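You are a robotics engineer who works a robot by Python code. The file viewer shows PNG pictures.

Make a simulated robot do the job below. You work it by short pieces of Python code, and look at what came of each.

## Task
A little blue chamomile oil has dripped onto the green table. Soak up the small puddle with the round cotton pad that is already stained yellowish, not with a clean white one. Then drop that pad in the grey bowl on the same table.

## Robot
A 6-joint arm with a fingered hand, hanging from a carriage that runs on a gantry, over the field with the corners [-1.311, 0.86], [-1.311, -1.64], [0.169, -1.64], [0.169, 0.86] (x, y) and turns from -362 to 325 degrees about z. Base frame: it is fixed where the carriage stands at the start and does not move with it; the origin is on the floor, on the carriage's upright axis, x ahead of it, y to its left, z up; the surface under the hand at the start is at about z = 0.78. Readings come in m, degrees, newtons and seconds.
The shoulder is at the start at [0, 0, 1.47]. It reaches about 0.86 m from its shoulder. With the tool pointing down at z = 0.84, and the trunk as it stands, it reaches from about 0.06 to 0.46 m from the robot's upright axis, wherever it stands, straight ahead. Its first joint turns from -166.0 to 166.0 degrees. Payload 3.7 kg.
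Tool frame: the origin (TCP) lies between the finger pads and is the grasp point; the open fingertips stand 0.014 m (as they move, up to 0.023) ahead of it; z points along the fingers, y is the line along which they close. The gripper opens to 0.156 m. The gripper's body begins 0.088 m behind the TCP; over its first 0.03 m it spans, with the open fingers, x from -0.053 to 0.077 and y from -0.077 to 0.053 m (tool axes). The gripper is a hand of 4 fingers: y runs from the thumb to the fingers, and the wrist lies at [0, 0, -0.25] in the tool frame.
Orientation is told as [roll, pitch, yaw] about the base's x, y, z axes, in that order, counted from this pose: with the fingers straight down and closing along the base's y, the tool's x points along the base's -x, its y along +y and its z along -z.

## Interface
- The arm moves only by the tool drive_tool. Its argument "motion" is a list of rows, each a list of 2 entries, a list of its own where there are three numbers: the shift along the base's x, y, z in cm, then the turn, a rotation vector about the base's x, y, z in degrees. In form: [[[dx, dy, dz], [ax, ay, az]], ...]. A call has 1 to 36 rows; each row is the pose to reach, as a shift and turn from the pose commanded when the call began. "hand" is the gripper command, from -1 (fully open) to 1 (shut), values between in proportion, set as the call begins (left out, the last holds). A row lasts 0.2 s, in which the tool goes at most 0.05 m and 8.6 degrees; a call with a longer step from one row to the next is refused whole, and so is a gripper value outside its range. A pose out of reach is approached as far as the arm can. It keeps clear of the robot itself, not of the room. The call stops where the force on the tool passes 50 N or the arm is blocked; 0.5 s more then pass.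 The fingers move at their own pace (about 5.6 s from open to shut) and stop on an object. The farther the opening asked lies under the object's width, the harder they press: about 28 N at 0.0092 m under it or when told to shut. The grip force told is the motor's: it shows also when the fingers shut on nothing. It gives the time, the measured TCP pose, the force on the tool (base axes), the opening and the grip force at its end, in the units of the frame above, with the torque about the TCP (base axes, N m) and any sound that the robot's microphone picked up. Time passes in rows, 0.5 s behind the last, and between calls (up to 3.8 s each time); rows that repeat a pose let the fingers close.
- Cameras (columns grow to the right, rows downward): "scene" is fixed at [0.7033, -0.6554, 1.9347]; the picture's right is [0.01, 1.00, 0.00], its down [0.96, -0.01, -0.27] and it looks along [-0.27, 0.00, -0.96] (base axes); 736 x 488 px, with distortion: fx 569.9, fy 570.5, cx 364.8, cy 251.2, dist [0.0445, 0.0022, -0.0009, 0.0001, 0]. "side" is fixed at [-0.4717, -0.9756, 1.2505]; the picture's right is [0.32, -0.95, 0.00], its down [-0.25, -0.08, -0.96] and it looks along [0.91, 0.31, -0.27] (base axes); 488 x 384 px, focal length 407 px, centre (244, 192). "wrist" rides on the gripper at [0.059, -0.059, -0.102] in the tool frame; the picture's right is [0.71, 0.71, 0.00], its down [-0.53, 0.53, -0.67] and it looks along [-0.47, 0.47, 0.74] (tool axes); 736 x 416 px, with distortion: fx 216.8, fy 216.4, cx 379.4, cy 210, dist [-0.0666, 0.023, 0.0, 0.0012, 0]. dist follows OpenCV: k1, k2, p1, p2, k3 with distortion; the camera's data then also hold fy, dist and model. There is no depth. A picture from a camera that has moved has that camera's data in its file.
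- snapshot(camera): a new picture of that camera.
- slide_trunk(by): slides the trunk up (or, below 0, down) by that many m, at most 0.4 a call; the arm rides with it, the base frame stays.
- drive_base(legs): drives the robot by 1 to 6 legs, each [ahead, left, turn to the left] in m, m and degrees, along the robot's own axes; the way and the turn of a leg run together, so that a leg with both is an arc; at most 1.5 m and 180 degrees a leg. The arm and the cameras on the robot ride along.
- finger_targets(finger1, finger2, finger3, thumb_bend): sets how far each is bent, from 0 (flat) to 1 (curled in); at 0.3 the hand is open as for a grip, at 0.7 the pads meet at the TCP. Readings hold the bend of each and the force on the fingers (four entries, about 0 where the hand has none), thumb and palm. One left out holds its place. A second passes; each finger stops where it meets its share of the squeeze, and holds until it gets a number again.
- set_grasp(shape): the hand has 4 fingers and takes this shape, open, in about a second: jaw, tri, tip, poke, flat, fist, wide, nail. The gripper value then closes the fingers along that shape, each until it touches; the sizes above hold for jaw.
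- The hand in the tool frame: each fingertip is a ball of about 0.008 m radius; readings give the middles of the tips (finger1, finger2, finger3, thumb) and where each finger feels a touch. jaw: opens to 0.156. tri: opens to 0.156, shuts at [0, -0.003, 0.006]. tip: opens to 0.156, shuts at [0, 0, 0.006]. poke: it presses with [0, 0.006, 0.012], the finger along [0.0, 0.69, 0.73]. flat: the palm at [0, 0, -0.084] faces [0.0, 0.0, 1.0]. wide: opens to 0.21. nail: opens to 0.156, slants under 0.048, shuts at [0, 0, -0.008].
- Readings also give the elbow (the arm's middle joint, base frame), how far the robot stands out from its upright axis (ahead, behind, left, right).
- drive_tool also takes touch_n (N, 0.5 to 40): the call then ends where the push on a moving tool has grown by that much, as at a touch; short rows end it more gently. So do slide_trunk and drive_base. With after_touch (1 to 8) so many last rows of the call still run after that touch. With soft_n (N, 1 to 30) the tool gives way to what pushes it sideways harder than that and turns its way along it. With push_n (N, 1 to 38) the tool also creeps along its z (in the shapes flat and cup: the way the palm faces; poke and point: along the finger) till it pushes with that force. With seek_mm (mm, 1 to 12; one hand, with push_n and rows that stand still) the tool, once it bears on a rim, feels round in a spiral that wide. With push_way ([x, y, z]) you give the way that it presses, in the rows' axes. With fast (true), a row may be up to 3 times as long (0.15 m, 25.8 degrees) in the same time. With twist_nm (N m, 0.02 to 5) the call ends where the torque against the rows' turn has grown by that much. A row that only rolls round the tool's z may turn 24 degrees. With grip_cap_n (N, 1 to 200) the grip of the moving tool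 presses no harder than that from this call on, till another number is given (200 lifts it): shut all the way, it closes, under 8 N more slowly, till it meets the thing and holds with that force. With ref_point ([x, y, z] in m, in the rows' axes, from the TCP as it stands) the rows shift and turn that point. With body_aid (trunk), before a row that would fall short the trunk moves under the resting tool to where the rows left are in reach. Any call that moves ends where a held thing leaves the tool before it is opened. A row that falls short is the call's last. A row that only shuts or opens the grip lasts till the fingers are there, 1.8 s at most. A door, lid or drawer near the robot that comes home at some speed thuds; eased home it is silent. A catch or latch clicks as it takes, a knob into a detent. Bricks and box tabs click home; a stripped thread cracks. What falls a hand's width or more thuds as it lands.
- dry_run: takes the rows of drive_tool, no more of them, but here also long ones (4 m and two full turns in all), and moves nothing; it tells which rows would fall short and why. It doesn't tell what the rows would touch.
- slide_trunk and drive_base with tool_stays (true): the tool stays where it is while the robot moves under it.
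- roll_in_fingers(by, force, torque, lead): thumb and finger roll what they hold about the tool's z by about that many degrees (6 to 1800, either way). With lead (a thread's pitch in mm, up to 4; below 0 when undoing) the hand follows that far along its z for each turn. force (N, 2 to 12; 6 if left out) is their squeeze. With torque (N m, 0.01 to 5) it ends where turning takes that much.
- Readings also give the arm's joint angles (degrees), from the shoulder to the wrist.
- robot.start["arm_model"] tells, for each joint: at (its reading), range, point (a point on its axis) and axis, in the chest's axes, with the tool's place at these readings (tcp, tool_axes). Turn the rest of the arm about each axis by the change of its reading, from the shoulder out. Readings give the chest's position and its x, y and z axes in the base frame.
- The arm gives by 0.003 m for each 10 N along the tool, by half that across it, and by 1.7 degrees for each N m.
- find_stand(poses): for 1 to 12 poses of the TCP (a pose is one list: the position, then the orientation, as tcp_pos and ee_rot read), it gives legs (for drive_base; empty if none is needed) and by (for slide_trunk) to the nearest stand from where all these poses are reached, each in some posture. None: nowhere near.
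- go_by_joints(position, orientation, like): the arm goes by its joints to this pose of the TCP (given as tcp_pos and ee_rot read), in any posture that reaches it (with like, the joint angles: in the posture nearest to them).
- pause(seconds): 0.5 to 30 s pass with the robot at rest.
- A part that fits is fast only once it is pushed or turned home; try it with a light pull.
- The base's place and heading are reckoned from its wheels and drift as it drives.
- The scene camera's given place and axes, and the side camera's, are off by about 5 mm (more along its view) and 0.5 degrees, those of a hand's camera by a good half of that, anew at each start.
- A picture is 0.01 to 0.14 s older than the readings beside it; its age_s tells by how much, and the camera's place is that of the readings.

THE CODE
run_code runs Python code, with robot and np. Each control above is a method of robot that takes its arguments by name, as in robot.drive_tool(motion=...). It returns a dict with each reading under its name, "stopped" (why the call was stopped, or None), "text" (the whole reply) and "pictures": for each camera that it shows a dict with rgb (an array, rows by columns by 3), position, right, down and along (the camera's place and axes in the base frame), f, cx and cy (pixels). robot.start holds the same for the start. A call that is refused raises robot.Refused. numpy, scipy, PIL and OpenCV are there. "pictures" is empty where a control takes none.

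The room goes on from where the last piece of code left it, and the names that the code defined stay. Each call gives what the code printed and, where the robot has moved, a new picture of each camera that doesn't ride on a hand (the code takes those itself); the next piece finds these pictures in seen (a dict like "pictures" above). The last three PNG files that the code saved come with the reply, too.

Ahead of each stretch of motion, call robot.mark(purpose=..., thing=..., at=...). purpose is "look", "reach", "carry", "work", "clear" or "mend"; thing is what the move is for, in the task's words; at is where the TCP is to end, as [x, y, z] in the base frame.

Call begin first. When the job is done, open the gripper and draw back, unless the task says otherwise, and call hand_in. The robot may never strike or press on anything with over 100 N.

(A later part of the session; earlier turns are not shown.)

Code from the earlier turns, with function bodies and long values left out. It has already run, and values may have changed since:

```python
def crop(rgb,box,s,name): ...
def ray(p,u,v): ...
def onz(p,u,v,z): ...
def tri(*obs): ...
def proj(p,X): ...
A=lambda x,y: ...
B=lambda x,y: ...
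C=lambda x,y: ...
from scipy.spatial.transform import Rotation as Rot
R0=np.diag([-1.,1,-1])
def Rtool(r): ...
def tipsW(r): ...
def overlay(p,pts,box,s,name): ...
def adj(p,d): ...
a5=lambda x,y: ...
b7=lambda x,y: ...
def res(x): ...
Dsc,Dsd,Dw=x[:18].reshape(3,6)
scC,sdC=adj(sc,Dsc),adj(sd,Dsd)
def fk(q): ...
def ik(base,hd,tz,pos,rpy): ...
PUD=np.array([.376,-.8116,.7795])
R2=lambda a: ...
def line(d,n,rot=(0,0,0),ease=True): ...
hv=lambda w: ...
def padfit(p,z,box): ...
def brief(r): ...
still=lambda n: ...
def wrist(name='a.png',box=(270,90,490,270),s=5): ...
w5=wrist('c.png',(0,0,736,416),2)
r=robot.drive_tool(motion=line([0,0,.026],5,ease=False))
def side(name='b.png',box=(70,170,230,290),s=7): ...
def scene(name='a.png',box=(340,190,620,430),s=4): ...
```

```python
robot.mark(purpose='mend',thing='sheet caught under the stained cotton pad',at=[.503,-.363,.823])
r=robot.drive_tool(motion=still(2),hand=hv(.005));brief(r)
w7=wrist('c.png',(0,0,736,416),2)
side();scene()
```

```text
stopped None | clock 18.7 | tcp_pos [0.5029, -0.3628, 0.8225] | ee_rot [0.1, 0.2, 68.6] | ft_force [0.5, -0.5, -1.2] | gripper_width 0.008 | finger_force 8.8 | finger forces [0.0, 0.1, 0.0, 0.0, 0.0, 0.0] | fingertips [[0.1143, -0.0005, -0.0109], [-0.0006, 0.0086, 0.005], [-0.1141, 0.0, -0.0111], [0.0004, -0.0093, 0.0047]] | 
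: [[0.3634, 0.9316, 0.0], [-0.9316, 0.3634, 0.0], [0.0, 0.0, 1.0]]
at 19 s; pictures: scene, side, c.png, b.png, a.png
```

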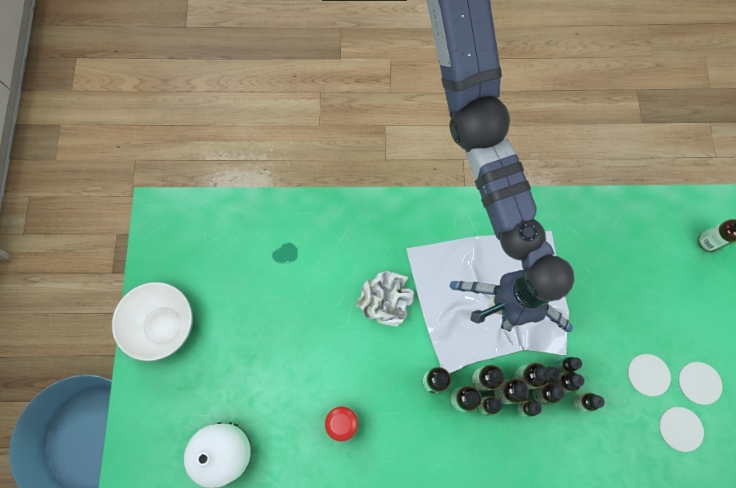

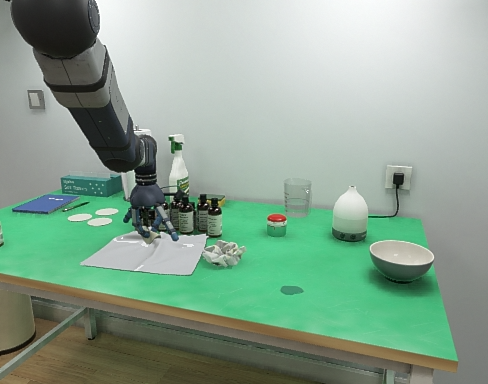

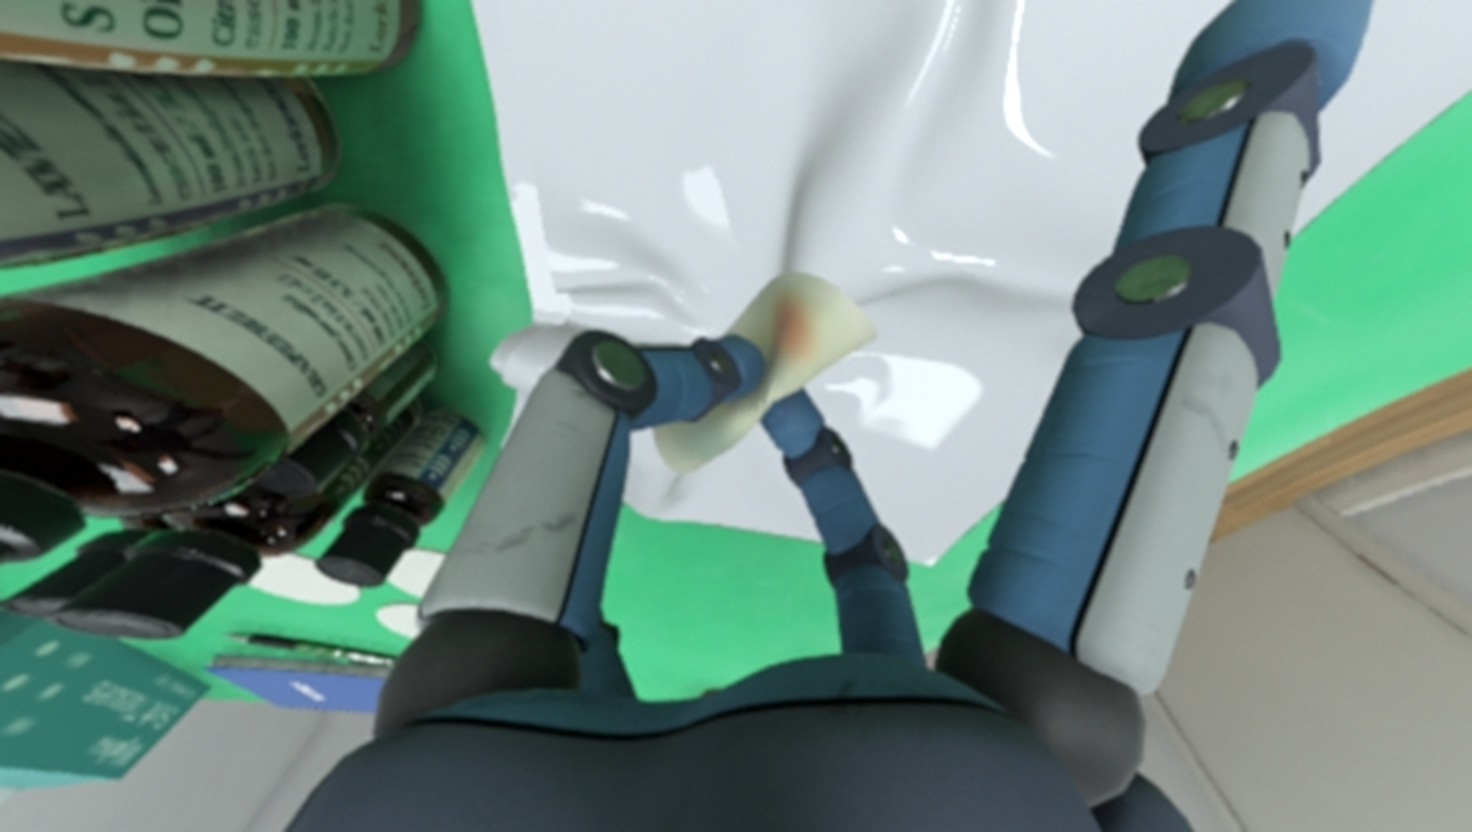

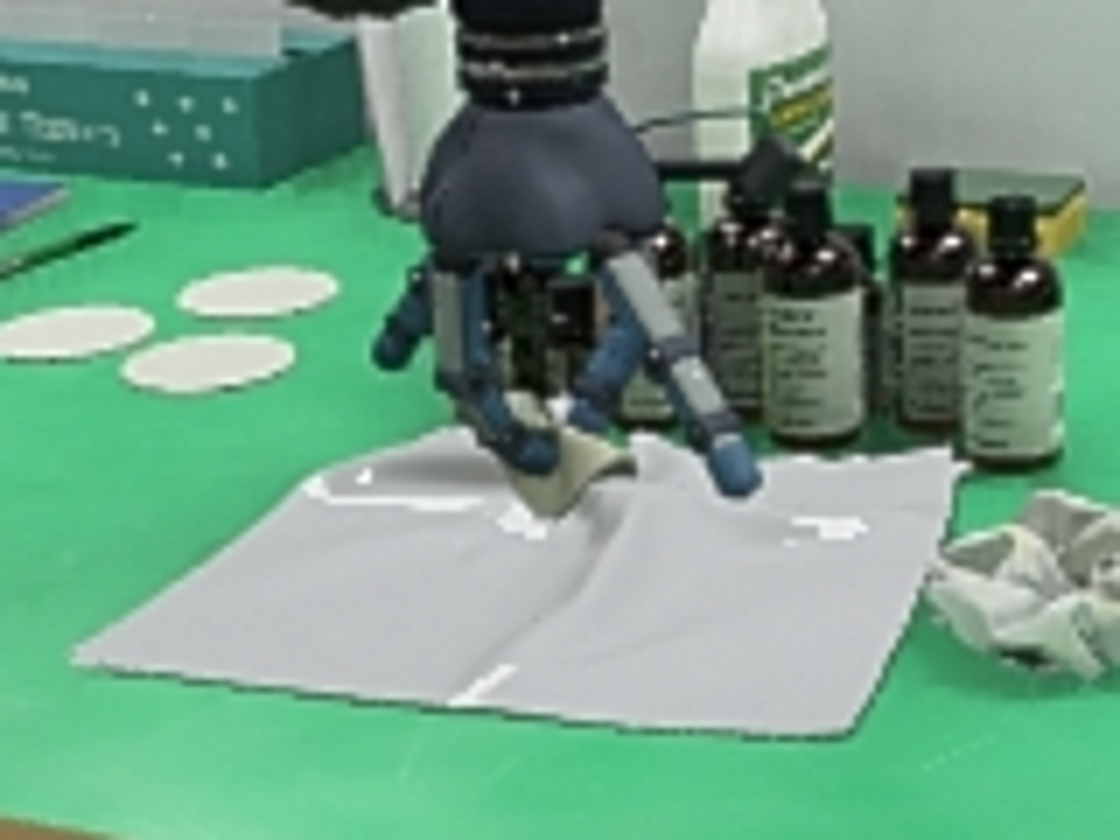

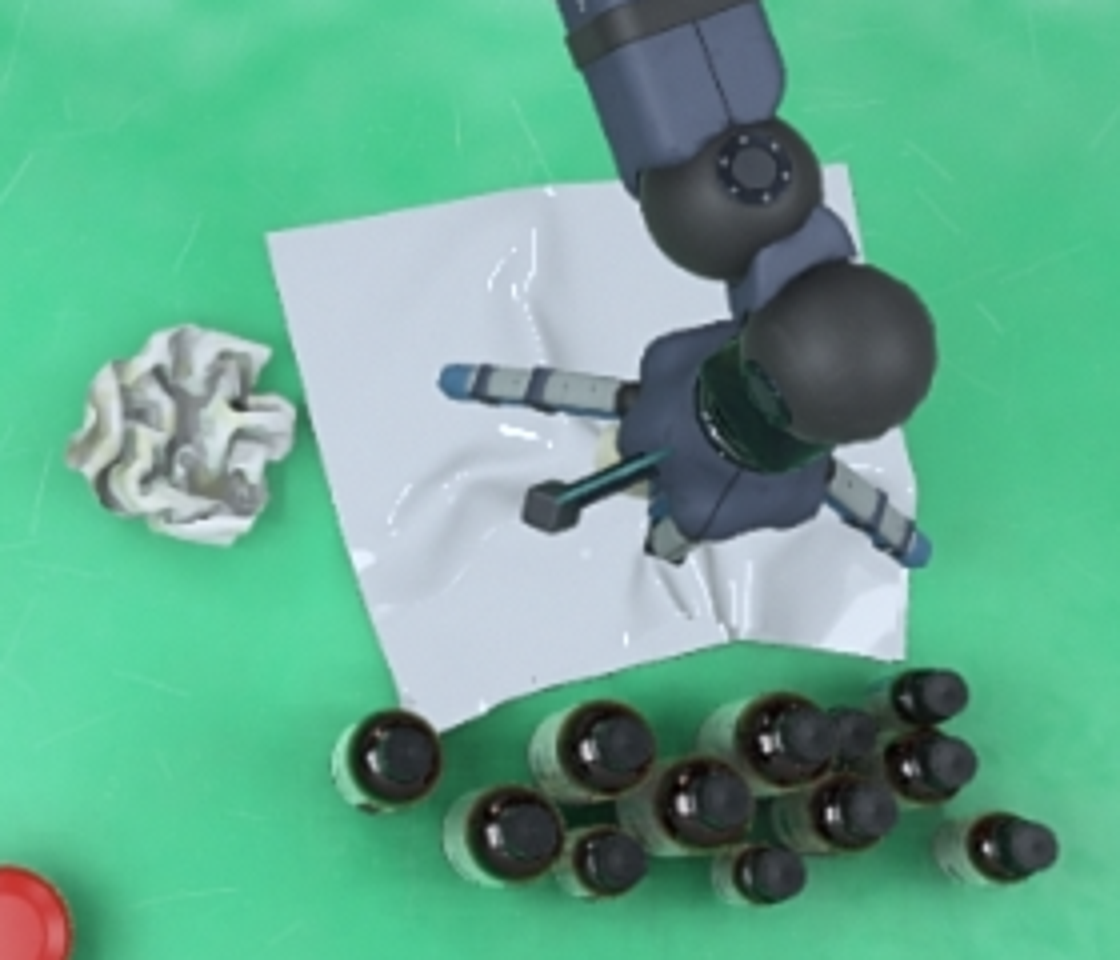

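```python
sd7=seen['side'];sc7=seen['scene']
r=robot.drive_tool(motion=line([0,0,.022],4,ease=False));brief(r)
w8=wrist('c.png',(0,0,736,416),2)
side();scene()
```

```text
stopped None | clock 20.1 | tcp_pos [0.5012, -0.3634, 0.8465] | ee_rot [0.0, 0.2, 68.6] | ft_force [-0.5, -0.3, -0.9] | gripper_width 0.0052 | finger_force 3.3 | finger forces [0.1, 0.1, 0.0, 0.1, 0.1, 0.0] | fingertips [[0.0947, 0.0001, 0.003], [0.0, 0.008, 0.0055], [-0.0937, 0.0007, 0.0033], [0.0004, -0.0093, 0.0047]] | 
: [[0.3634, 0.9316, -0.0001], [-0.9316, 0.3634, -0.0001], [-0.0001, 0.0001, 1.0]]
at 20 s; pictures: scene, side, c.png, b.png, a.png
```

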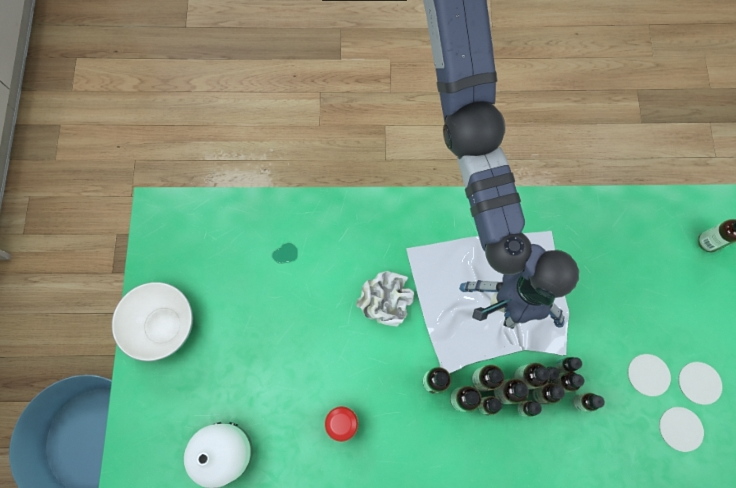

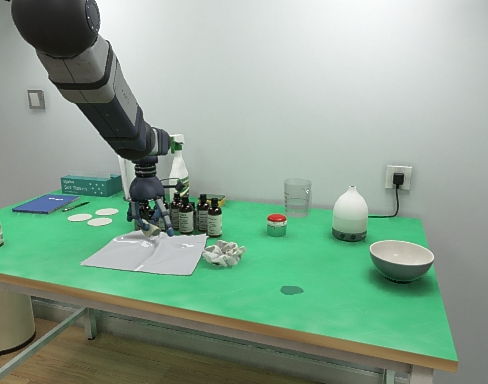

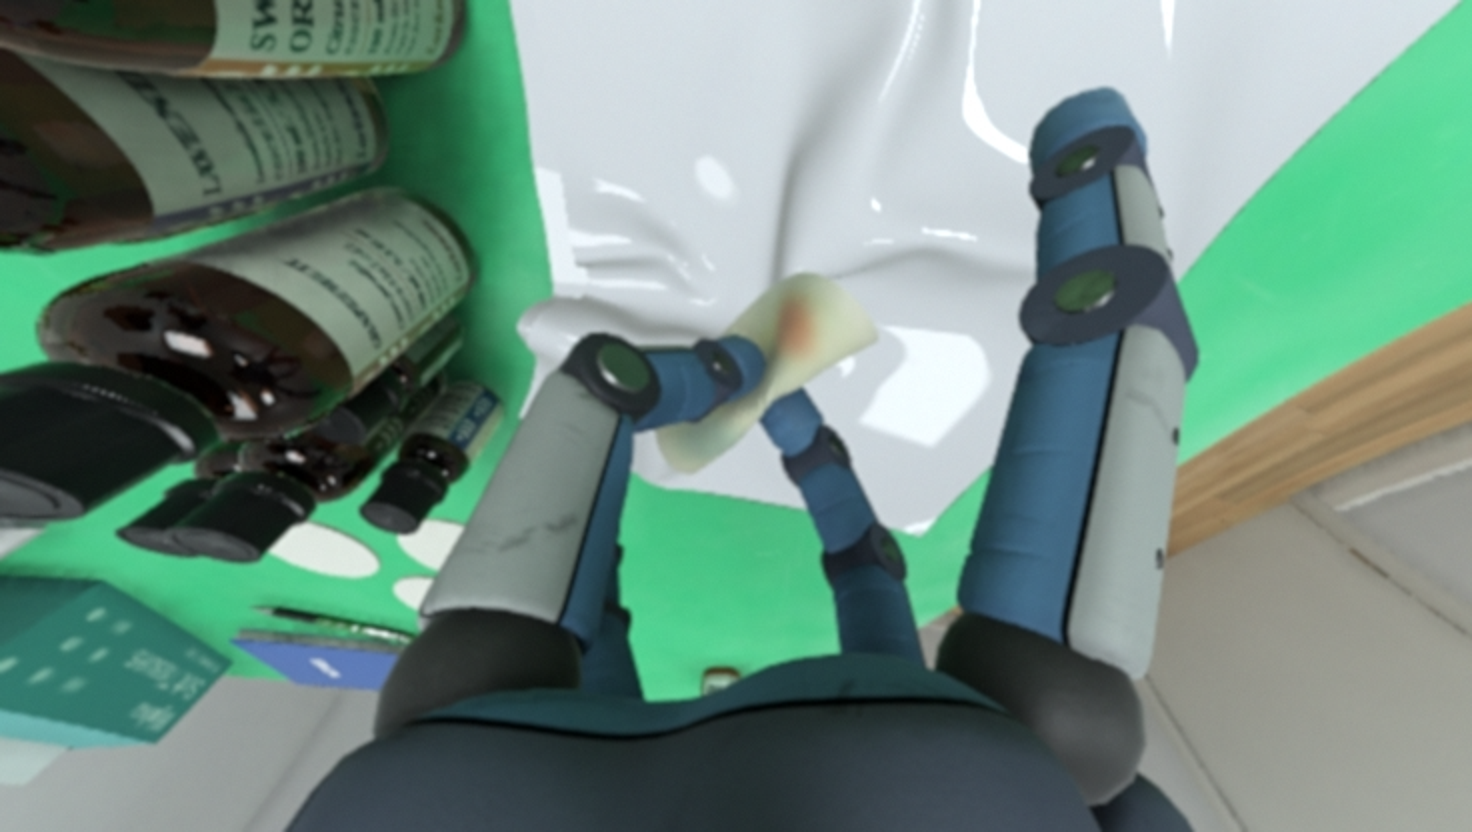

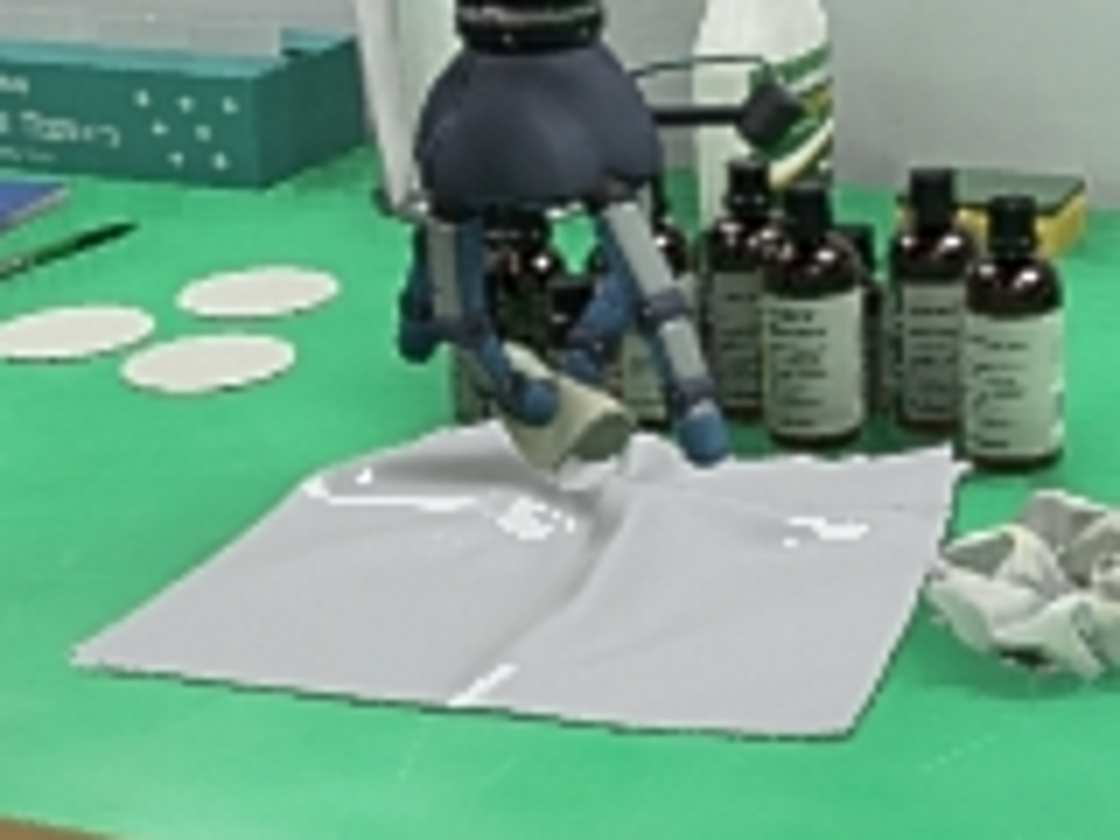

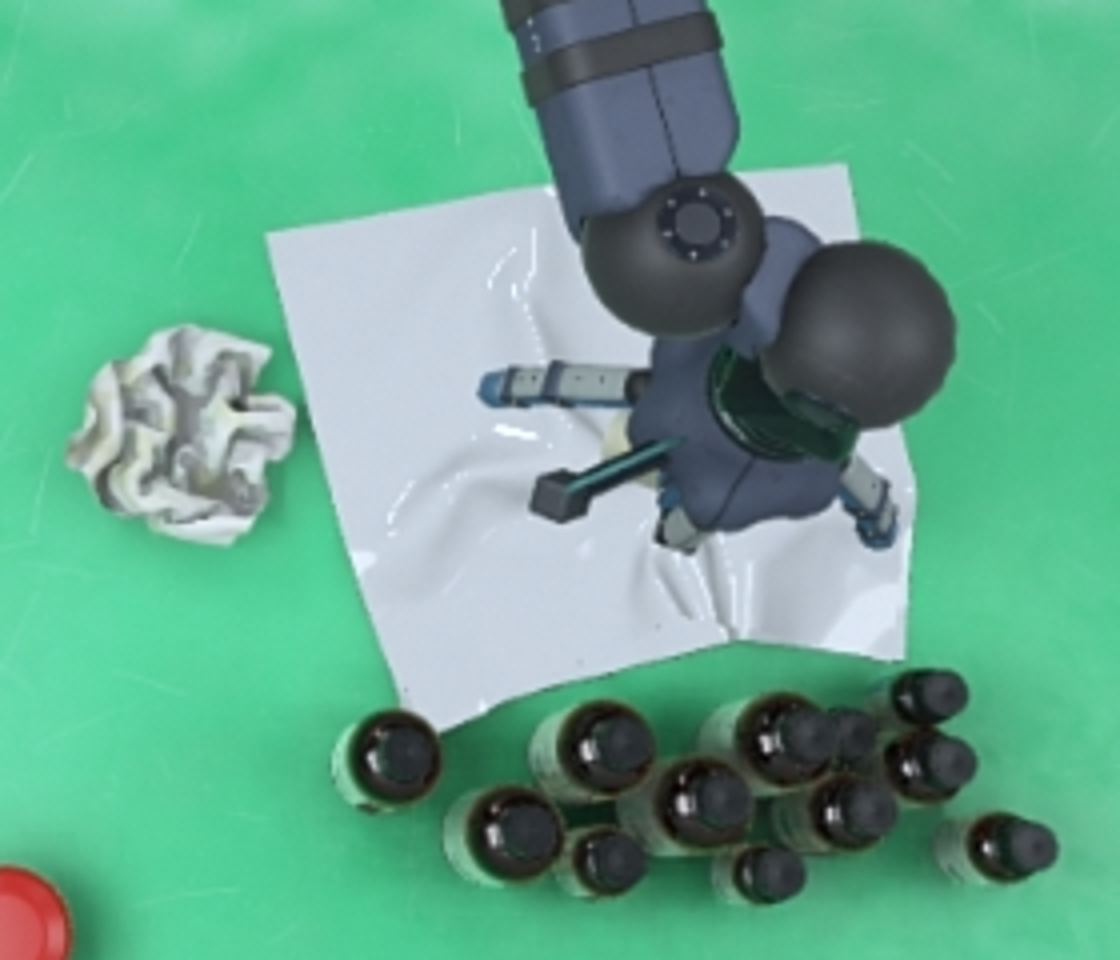

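```python
for q,xx in [((800,302),.53),((860,312),.50),((925,335),.49),((820,375),.44)]:
    o,d=ray(sdC,*B(*q)[1:]);print(o+d*(xx-o[0])/d[0])
o,d=ray(sdC,70+545/7-.5,170+470/7-.5);print('pad low edge',o+d*(.49-o[0])/d[0])
p=np.array(r['tcp_pos']);goal=np.array([.377,-.8105,.832])
n=16;t=np.arange(1,n+1)/n;s=(1-np.cos(np.pi*t))/2
P=p+(goal-p)*s[:,None]
P[:,0]+=.03*np.sin(np.pi*s)
P[:,2]+=.046*np.sin(np.pi*t)
rows=[[[float(v) for v in (P[i]-p)*100],[0,0,float(-56*s[i])]] for i in range(n)]
for i in range(n):print(P[i],ik((.0172,-.5475),68.7,1.334,P[i],[0,0,68.6-56*s[i]])[0])
print(np.linalg.norm(np.diff(P,axis=0),axis=1).max())
print(robot.dry_run(motion=rows)['text'])
w9=wrist()
```

```text
[ 0.53   -0.5718  0.8125]
[ 0.5    -0.6189  0.8243]
[ 0.49   -0.6593  0.8202]
[ 0.44   -0.6185  0.8127]
pad low edge [ 0.49   -0.3636  0.8115]
[ 0.5009 -0.3677  0.8553] [  48.   41.   -0.   58.    0.  -99. -138.]
[ 0.5001 -0.3804  0.8636] [  50.   40.   -0.   62.    0. -102. -137.]
[ 0.4986 -0.4011  0.8708] [  52.   38.    0.   66.    0. -104. -137.]
[ 0.4963 -0.4289  0.8769] [  55.   36.    0.   71.    0. -107. -137.]
[ 0.4929 -0.4628  0.8815] [  59.   35.   -0.   75.   -0. -110. -136.]
[ 0.4876 -0.5014  0.8845] [  63.   33.   -0.   79.    0. -112. -136.]
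[ 0.4798 -0.5433  0.8858] [  68.   31.    0.   83.    0. -114. -136.]
[ 0.4691 -0.5869  0.8853] [  74.   30.    0.   85.    0. -115. -136.]
[ 0.4556 -0.6306  0.883 ] [  79.   28.   -0.   87.    0. -115. -136.]
[ 0.4401 -0.6725  0.879 ] [  85.   27.    0.   88.    0. -115. -136.]
[ 0.4239 -0.7111  0.8735] [  91.   26.    0.   88.    0. -115. -137.]
[ 0.4085 -0.745   0.8667] [  95.   26.    0.   87.    0. -113. -138.]
[ 0.3953 -0.7728  0.8588] [  99.   26.   -0.   86.    0. -112. -138.]
[ 0.3853 -0.7935  0.8502] [ 102.   26.   -0.   83.    0. -110. -138.]
[ 0.3791 -0.8062  0.8411] [ 104.   26.    0.   81.    0. -108. -139.]
[ 0.377  -0.8105  0.832 ] [ 105.   26.    0.   80.    0. -106. -139.]
0.04571566514218331
would fall short: row 4, 5, 6, 7, 8, 9, 10, 11, 12, 13, 14, 15, 16 (row 4: joint 4 at its end (1 is at the shoulder); short by 0.006 m and 1.0 degrees; another posture of the arm reaches the last pose; with body_aid the robot looks for a place from which the rows are in reach)
fingertips at the last pose, as now bent (base frame): [[0.286, -0.831, 0.827], [0.376, -0.801, 0.825], [0.47, -0.789, 0.827], [0.38, -0.819, 0.824]]
at 20 s; pictures: scene, side, a.png
```

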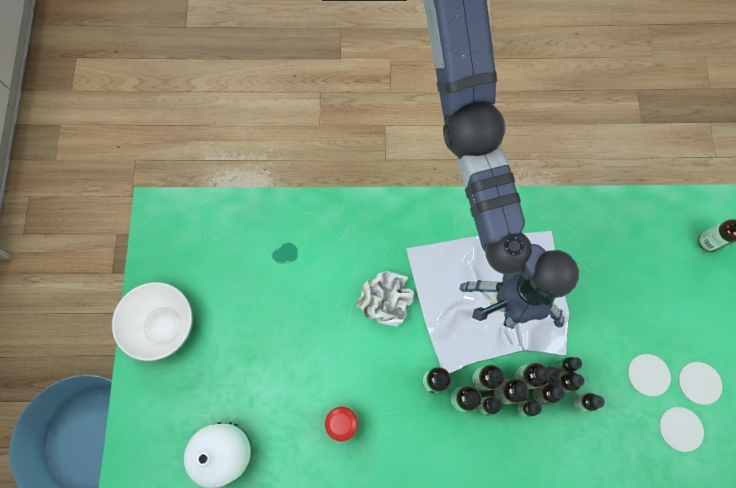

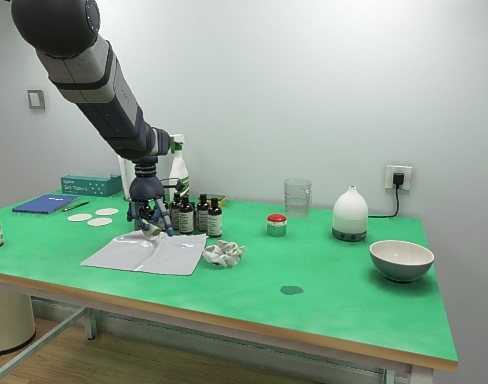

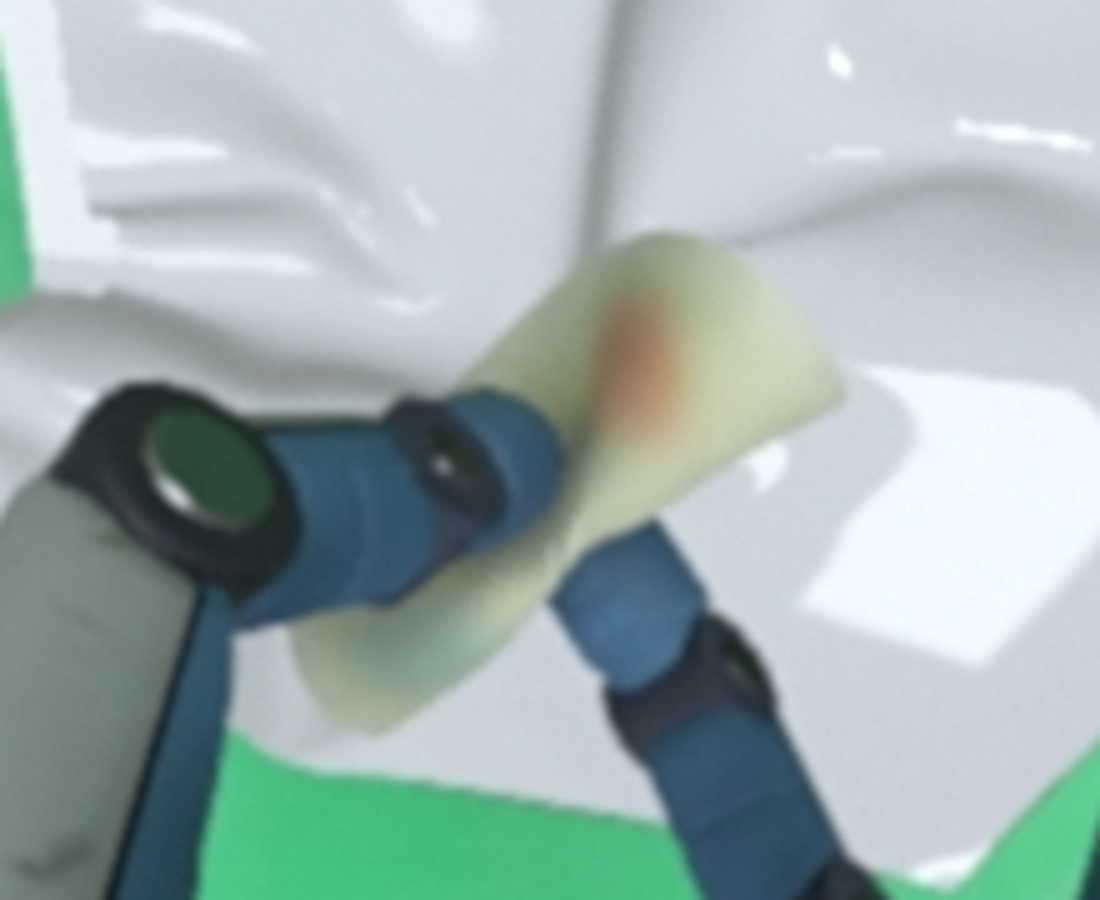

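```python
print(r['text'])
q=np.array(r['joint angles']);print(fk(q))
def jac(q):
    a,b=fk(q);J=[]
    for i in (0,1,3,4,5,6):
        qq=np.array(q,float);qq[i]+=.01;a2,b2=fk(qq)
        J.append(np.r_[a2-a,.2*Rot.from_matrix(b2@b.T).as_rotvec()]/np.radians(.01))
    return np.array(J).T
for z in np.arange(.79,.93,.01):
    qq=ik((.0172,-.5475),68.7,1.334,[.502,-.363,z],[0,0,68.6])[0];print(round(z,2),qq,np.linalg.det(jac(qq))*1e4,np.linalg.svd(jac(qq))[1][-1])
```

```text
clock: 20.1
tcp_pos: [0.5012, -0.3634, 0.8465]
ee_rot: [0.0, 0.2, 68.6]
ft_force: [-0.5, -0.3, -0.9]
ft_torque: [-0.02, -0.02, -0.01]
gripper_width: 0.0052
finger_force: 3.3
shape: tip
bend: [0.23, 0.7, 0.23, 0.69]
finger forces: [0.1, 0.1, 0.0, 0.1, 0.1, 0.0]
fingertips: [[0.0947, 0.0001, 0.003], [0.0, 0.008, 0.0055], [-0.0937, 0.0007, 0.0033], [0.0004, -0.0093, 0.0047]]
joint angles: [53.8, 47.1, 0.0, 43.0, -46.8, -90.1, -97.0]
elbow: [0.2818, -0.4763, 1.1308]
joints allow a turn about the tool's z of: [270.0, -70.0]
trunk travel left (down, up): [-0.402, 0.277]
robot x, y, heading: [0.014, -0.5466, 68.4]
stands out: [0.452, 0.094, 0.094, 0.467]
chest position: [0.0178, -0.5466, 1.3357]
chest axes: [[0.3634, 0.9316, -0.0001], [-0.9316, 0.3634, -0.0001], [-0.0001, 0.0001, 1.0]]
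(array([ 0.3471, -0.3844, -0.4903]), array([[-1.    ,  0.    , -0.0006],
       [ 0.    ,  1.    , -0.0014],
       [ 0.0006, -0.0014, -1.    ]]))
0.79 [  48.   65.    0.  -10.   -0.  -55. -138.] 0.8677363651365672 0.0313436977890546
0.8 [  48.   43.   -0.   41.   -0.  -85. -138.] -0.15684490233397091 0.013878071310746334
0.81 [  48.   42.   -0.   45.   -0.  -87. -138.] -0.10339949750014482 0.007977135088855879
0.82 [  48.   42.    0.   48.    3.  -90. -140.] -0.0017949685504606596 0.00012571124703671859
0.83 [  48.   42.   -0.   51.    0.  -92. -138.] 0.08662990311995014 0.005548093125414163
0.84 [  48.   41.   -0.   53.    0.  -95. -138.] 0.20368350828922277 0.012676174529864472
0.85 [  48.   41.    0.   56.    0.  -97. -138.] 0.3115927050169709 0.017957482181476504
0.86 [  48.   41.   -0.   58.    0.  -99. -138.] 0.41486320371969676 0.022898654659844184
0.87 [  48.   42.   -0.   60.    0. -101. -138.] 0.5337793761306705 0.02785517286368408
0.88 [  48.   42.    0.   61.    0. -103. -138.] 0.6309764354505545 0.03250504798270082
0.89 [  48.   42.   -0.   63.   -0. -105. -138.] 0.747190900830492 0.03717014151157061
0.9 [  48.   42.   -0.   65.    0. -107. -138.] 0.8663509485852506 0.04173795617377869
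0.91 [  48.   43.   -0.   66.    0. -109. -138.] 0.9821972813660792 0.04621045552082354
0.92 [  48.   43.   -0.   67.    0. -110. -138.] 1.04351795086484 0.04840835979338717
0.93 [  48.   44.   -0.   69.    0. -112. -138.] 1.180516990263061 0.05262660858148083
at 20 s; pictures: none, as the robot has not moved
```

```python
def ik2(base,hd,tz,pos,rpy,q0):
    Rb=Rot.from_euler('z',hd,degrees=True).as_matrix()
    p=Rb.T@(np.array(pos)-[*base,tz]);Rw=Rb.T@Rot.from_euler('xyz',rpy,degrees=True).as_matrix()@R0
    q=np.array(q0,float)
    for it in range(200):
        a,b=fk(q);e=np.r_[p-a,.2*Rot.from_matrix(Rw@b.T).as_rotvec()]
        if np.linalg.norm(e)<2e-5:break
        J=jac(q);dq=np.linalg.solve(J.T@J+1e-5*np.eye(6),J.T@e);dq*=min(1,.1/np.abs(dq).max())
        q[[0,1,3,4,5,6]]+=np.degrees(dq)
    return q,np.linalg.norm(e)
q0=np.array(r['joint angles'])
for up in (.075,.085):
    p0=np.array(r['tcp_pos'])+[0,0,up];q=q0
    P=p0+(goal-p0)*s[:,None];P[:,0]+=.015*np.sin(np.pi*s);P[:,2]+=.008*np.sin(np.pi*s**1.5)
    print(up)
    for i in range(1,n,2):
        q,e=ik2((.0175,-.547),68.7,1.335+up,P[i],[0,0,68.6-56*s[i]],q);print(P[i],np.round(q),round(e,4))
    for d in ([0,0],[.015,-.025],[-.015,.025]):
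        q,e=ik2((.0175,-.547),68.7,1.335+up,[goal[0]+d[0],goal[1]+d[1],.796],[0,0,12.6],q);print(d,np.round(q),round(e,4))
```

```text
0.075
[ 0.4983 -0.3804  0.9183] [ 56.  47.   0.  43. -56. -90. -88.] 0.0
[ 0.4897 -0.4289  0.9098] [ 63.  45.   0.  45. -71. -90. -74.] 0.0
[ 0.4752 -0.5014  0.898 ] [ 72.  42.   0.  48. -85. -90. -60.] 0.0
[ 0.4541 -0.5869  0.8839] [ 84.  39.   0.  51. -92. -90. -54.] 0.0
[ 0.4277 -0.6725  0.8674] [ 96.  35.   0.  55. -85. -90. -61.] 0.0
[ 0.4018 -0.745   0.85  ] [105.  31.   0.  59. -64. -90. -83.] 0.0
[ 0.3835 -0.7935  0.8368] [ 107.   27.    0.   63.  -29.  -90. -114.] 0.0
[ 0.377  -0.8105  0.832 ] [ 105.   26.    0.   63.   -1.  -89. -138.] 0.0
[0, 0] [ 105.   28.    0.   52.   -0.  -80. -139.] 0.0
[0.015, -0.025] [ 106.   36.    0.   37.   -0.  -73. -140.] 0.0
[-0.015, 0.025] [ 103.   22.    0.   63.   -0.  -84. -137.] 0.0
0.085
[ 0.4983 -0.3804  0.9279] [ 56.  47.   0.  43. -56. -90. -89.] 0.0
[ 0.4897 -0.4289  0.9183] [ 63.  45.   0.  45. -70. -90. -75.] 0.0
[ 0.4752 -0.5014  0.9049] [ 72.  42.   0.  48. -82. -90. -62.] 0.0
[ 0.4541 -0.5869  0.8889] [ 84.  38.   0.  52. -88. -90. -58.] 0.0
[ 0.4277 -0.6725  0.8705] [ 95.  33.   0.  57. -79. -90. -68.] 0.0
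[ 0.4018 -0.745   0.8515] [104.  28.   0.  62. -51. -90. -94.] 0.0
[ 0.3835 -0.7935  0.8372] [ 103.   25.    0.   64.   -0.  -89. -138.] 0.0
[ 0.377  -0.8105  0.832 ] [ 105.   26.    0.   60.   -0.  -87. -139.] 0.0
[0, 0] [ 105.   29.    0.   48.   -0.  -77. -139.] 0.0
[0.015, -0.025] [ 106.   38.    0.   30.   -0.  -69. -140.] 0.0
[-0.015, 0.025] [ 103.   22.    0.   59.   -0.  -82. -137.] 0.0
at 20 s; pictures: none, as the robot has not moved
```

```python
robot.mark(purpose='carry',thing='stained cotton pad',at=[.377,-.811,.832])
r=robot.slide_trunk(by=.08);brief(r)
p=np.array(r['tcp_pos'])
P=p+(goal-p)*s[:,None];P[:,0]+=.036*np.sin(np.pi*s);P[:,2]+=.008*np.sin(np.pi*s**1.5)
rows=[[[float(v) for v in (P[i]-p)*100],[0,0,float(-56*s[i])]] for i in range(n)]
d=robot.dry_run(motion=rows)['text'];print(d)
if d.startswith('every row'):
    r=robot.drive_tool(motion=rows);print(r['text'])
    w10=robot.snapshot(camera='wrist')['pictures']['wrist'];overlay(adj(w10,Dw),[PUD],(270,60,490,260),5,'c.png')
    side(box=(210,200,370,320));scene()
```

```text
stopped None | clock 21.8 | tcp_pos [0.5011, -0.363, 0.9243] | ee_rot [0.1, 0.2, 68.6] | ft_force [0.3, 0.5, -0.3] | gripper_width 0.0018 | finger_force 0.8 | finger forces [0.0, 0.0, 0.0, 0.0, 0.0, 0.0] | fingertips [[0.11, -0.0006, -0.0076], [-0.0004, 0.0092, 0.0065], [-0.1118, -0.0002, -0.0088], [0.0001, -0.0088, 0.0067]] | 
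: [[0.3634, 0.9316, 0.0], [-0.9316, 0.3634, 0.0], [0.0, 0.0, 1.0]]
every row is in reach
fingertips at the last pose, as now bent (base frame): [[0.27, -0.835, 0.84], [0.376, -0.802, 0.827], [0.487, -0.786, 0.842], [0.38, -0.819, 0.827]]
clock: 25.7
tcp_pos: [0.3764, -0.8105, 0.8328]
ee_rot: [0.0, 0.1, 12.5]
ft_force: [0.0, 0.6, 0.0]
ft_torque: [0.03, 0.02, -0.03]
gripper_width: 0.002
finger_force: 1.0
shape: tip
bend: [0.09, 0.69, 0.06, 0.7]
finger forces: [0.0, 0.0, 0.0, 0.0, 0.0, 0.0]
fingertips: [[0.1086, 0.0, -0.0062], [-0.0004, 0.0092, 0.0065], [-0.1118, -0.0002, -0.0088], [0.0001, -0.0088, 0.0067]]
joint angles: [104.3, 26.3, 0.0, 62.3, 3.4, -88.6, -141.5]
elbow: [0.1663, -0.6515, 1.1282]
joints allow a turn about the tool's z of: [320.0, -40.0]
trunk travel left (down, up): [-0.482, 0.197]
robot x, y, heading: [0.014, -0.5466, 68.4]
stands out: [0.287, 0.226, 0.094, 0.538]
chest position: [0.0169, -0.5467, 1.4145]
chest axes: [[0.3634, 0.9316, 0.0], [-0.9316, 0.3634, 0.0], [0.0, 0.0, 1.0]]
at 26 s; pictures: scene, side, c.png, b.png, a.png
```

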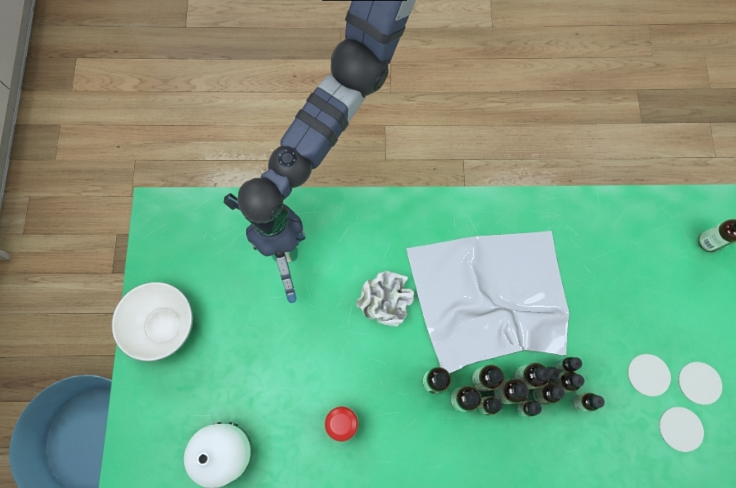

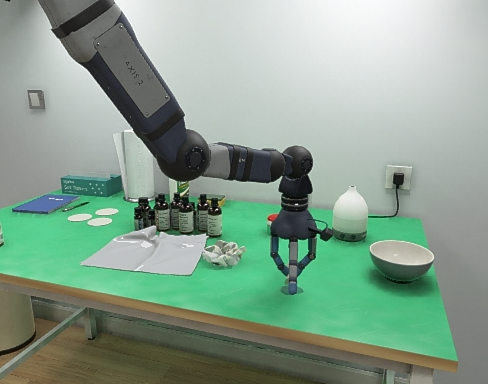

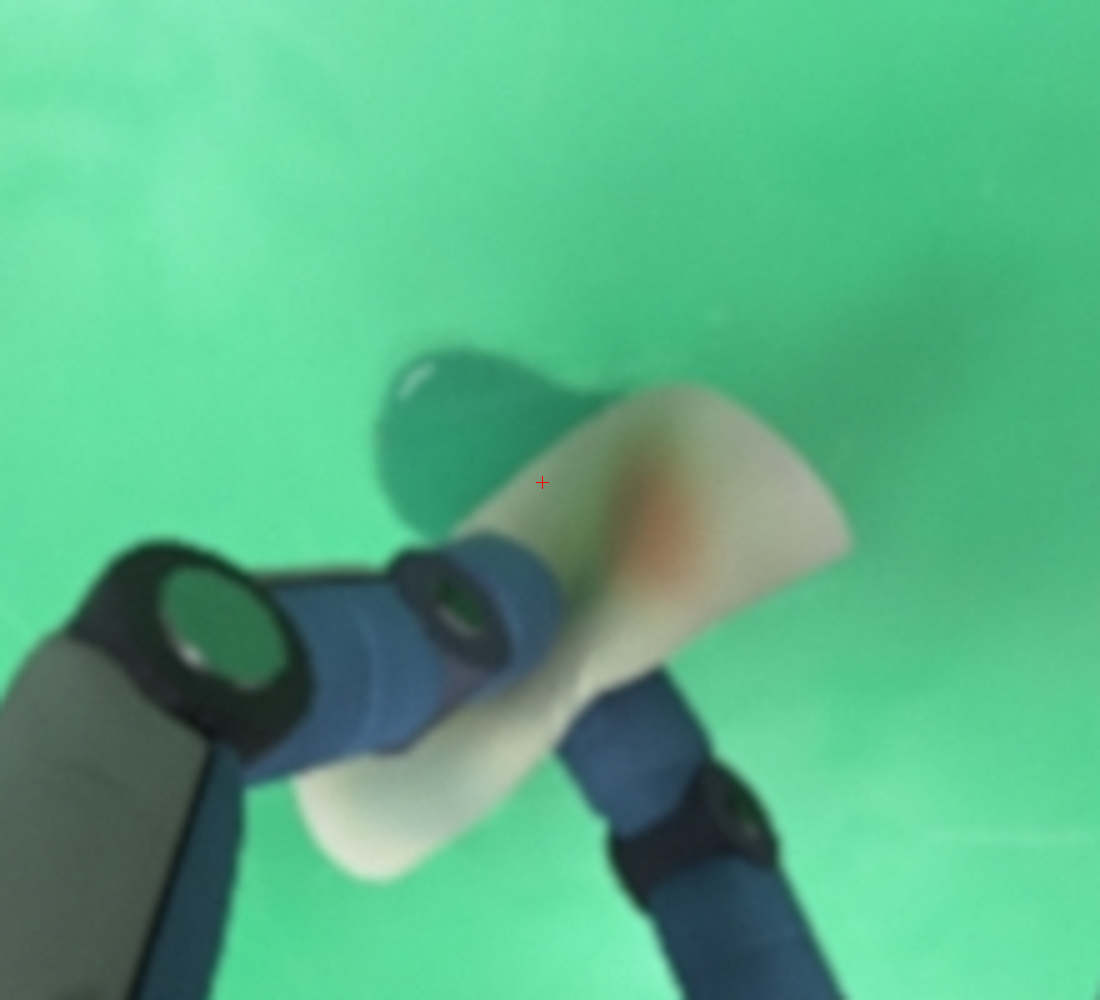

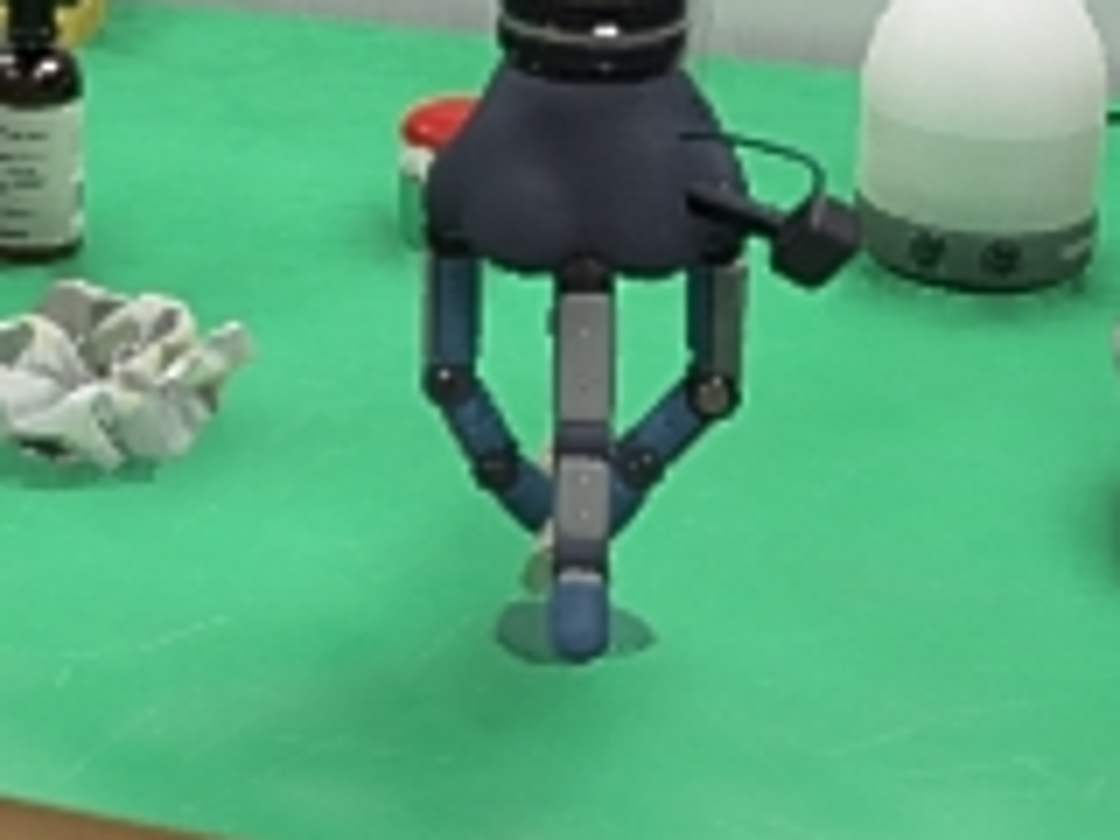

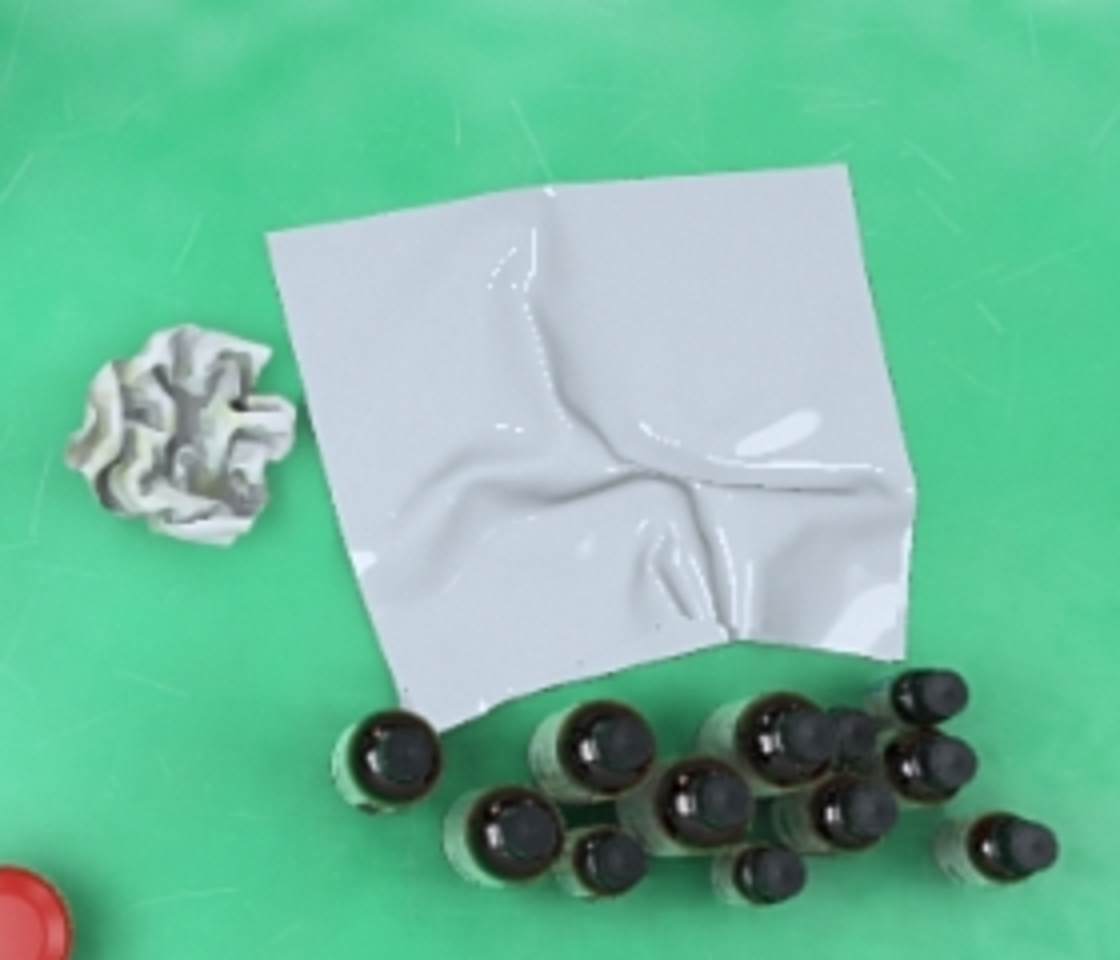

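```python
robot.mark(purpose='work',thing='puddle of blue chamomile oil',at=[.376,-.811,.801])
r=robot.drive_tool(motion=line([0,0,-.031],8,ease=False),touch_n=3,hand=1,grip_cap_n=8);brief(r)
wa=robot.snapshot(camera='wrist')['pictures']['wrist']
r=robot.pause(seconds=1.5);brief(r)
wb=robot.snapshot(camera='wrist')['pictures']['wrist']
def strip(ps,box,s,name):
    crop(np.hstack([p['rgb'][box[1]:box[3],box[0]:box[2]] for p in ps]),(0,0,(box[2]-box[0])*len(ps),box[3]-box[1]),s,name)
strip([wa,wb],(300,100,470,260),5,'a.png')
side(box=(240,240,340,320),s=10);scene('c.png',(230,190,340,310),8)
```

```text
stopped None | clock 27.6 | tcp_pos [0.3772, -0.8104, 0.8017] | ee_rot [-0.1, 0.2, 12.5] | ft_force [0.0, -0.5, 0.4] | gripper_width 0.0021 | finger_force 8.5 | finger forces [0.0, 0.1, 0.0, 0.0, 0.0, 0.1] | fingertips [[0.0904, 0.0003, 0.004], [0.0, 0.0077, 0.0056], [-0.0972, -0.0004, 0.0018], [0.0001, -0.0088, 0.0067]] | 
: [[0.3634, 0.9316, 0.0], [-0.9316, 0.3634, 0.0], [0.0, 0.0, 1.0]]
stopped None | clock 29.1 | tcp_pos [0.3773, -0.8104, 0.8018] | ee_rot [-0.1, 0.2, 12.5] | ft_force [0.6, -0.8, 0.0] | gripper_width 0.0021 | finger_force 8.2 | finger forces [0.0, 0.1, 0.0, 0.1, 0.1, 0.0] | fingertips [[0.0898, 0.0002, 0.0056], [0.0, 0.0077, 0.0056], [-0.0972, -0.0004, 0.0018], [0.0001, -0.0088, 0.0067]] | 
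: [[0.3634, 0.9316, 0.0], [-0.9316, 0.3634, 0.0], [0.0, 0.0, 1.0]]
at 29 s; pictures: scene, side, a.png, b.png, c.png
```

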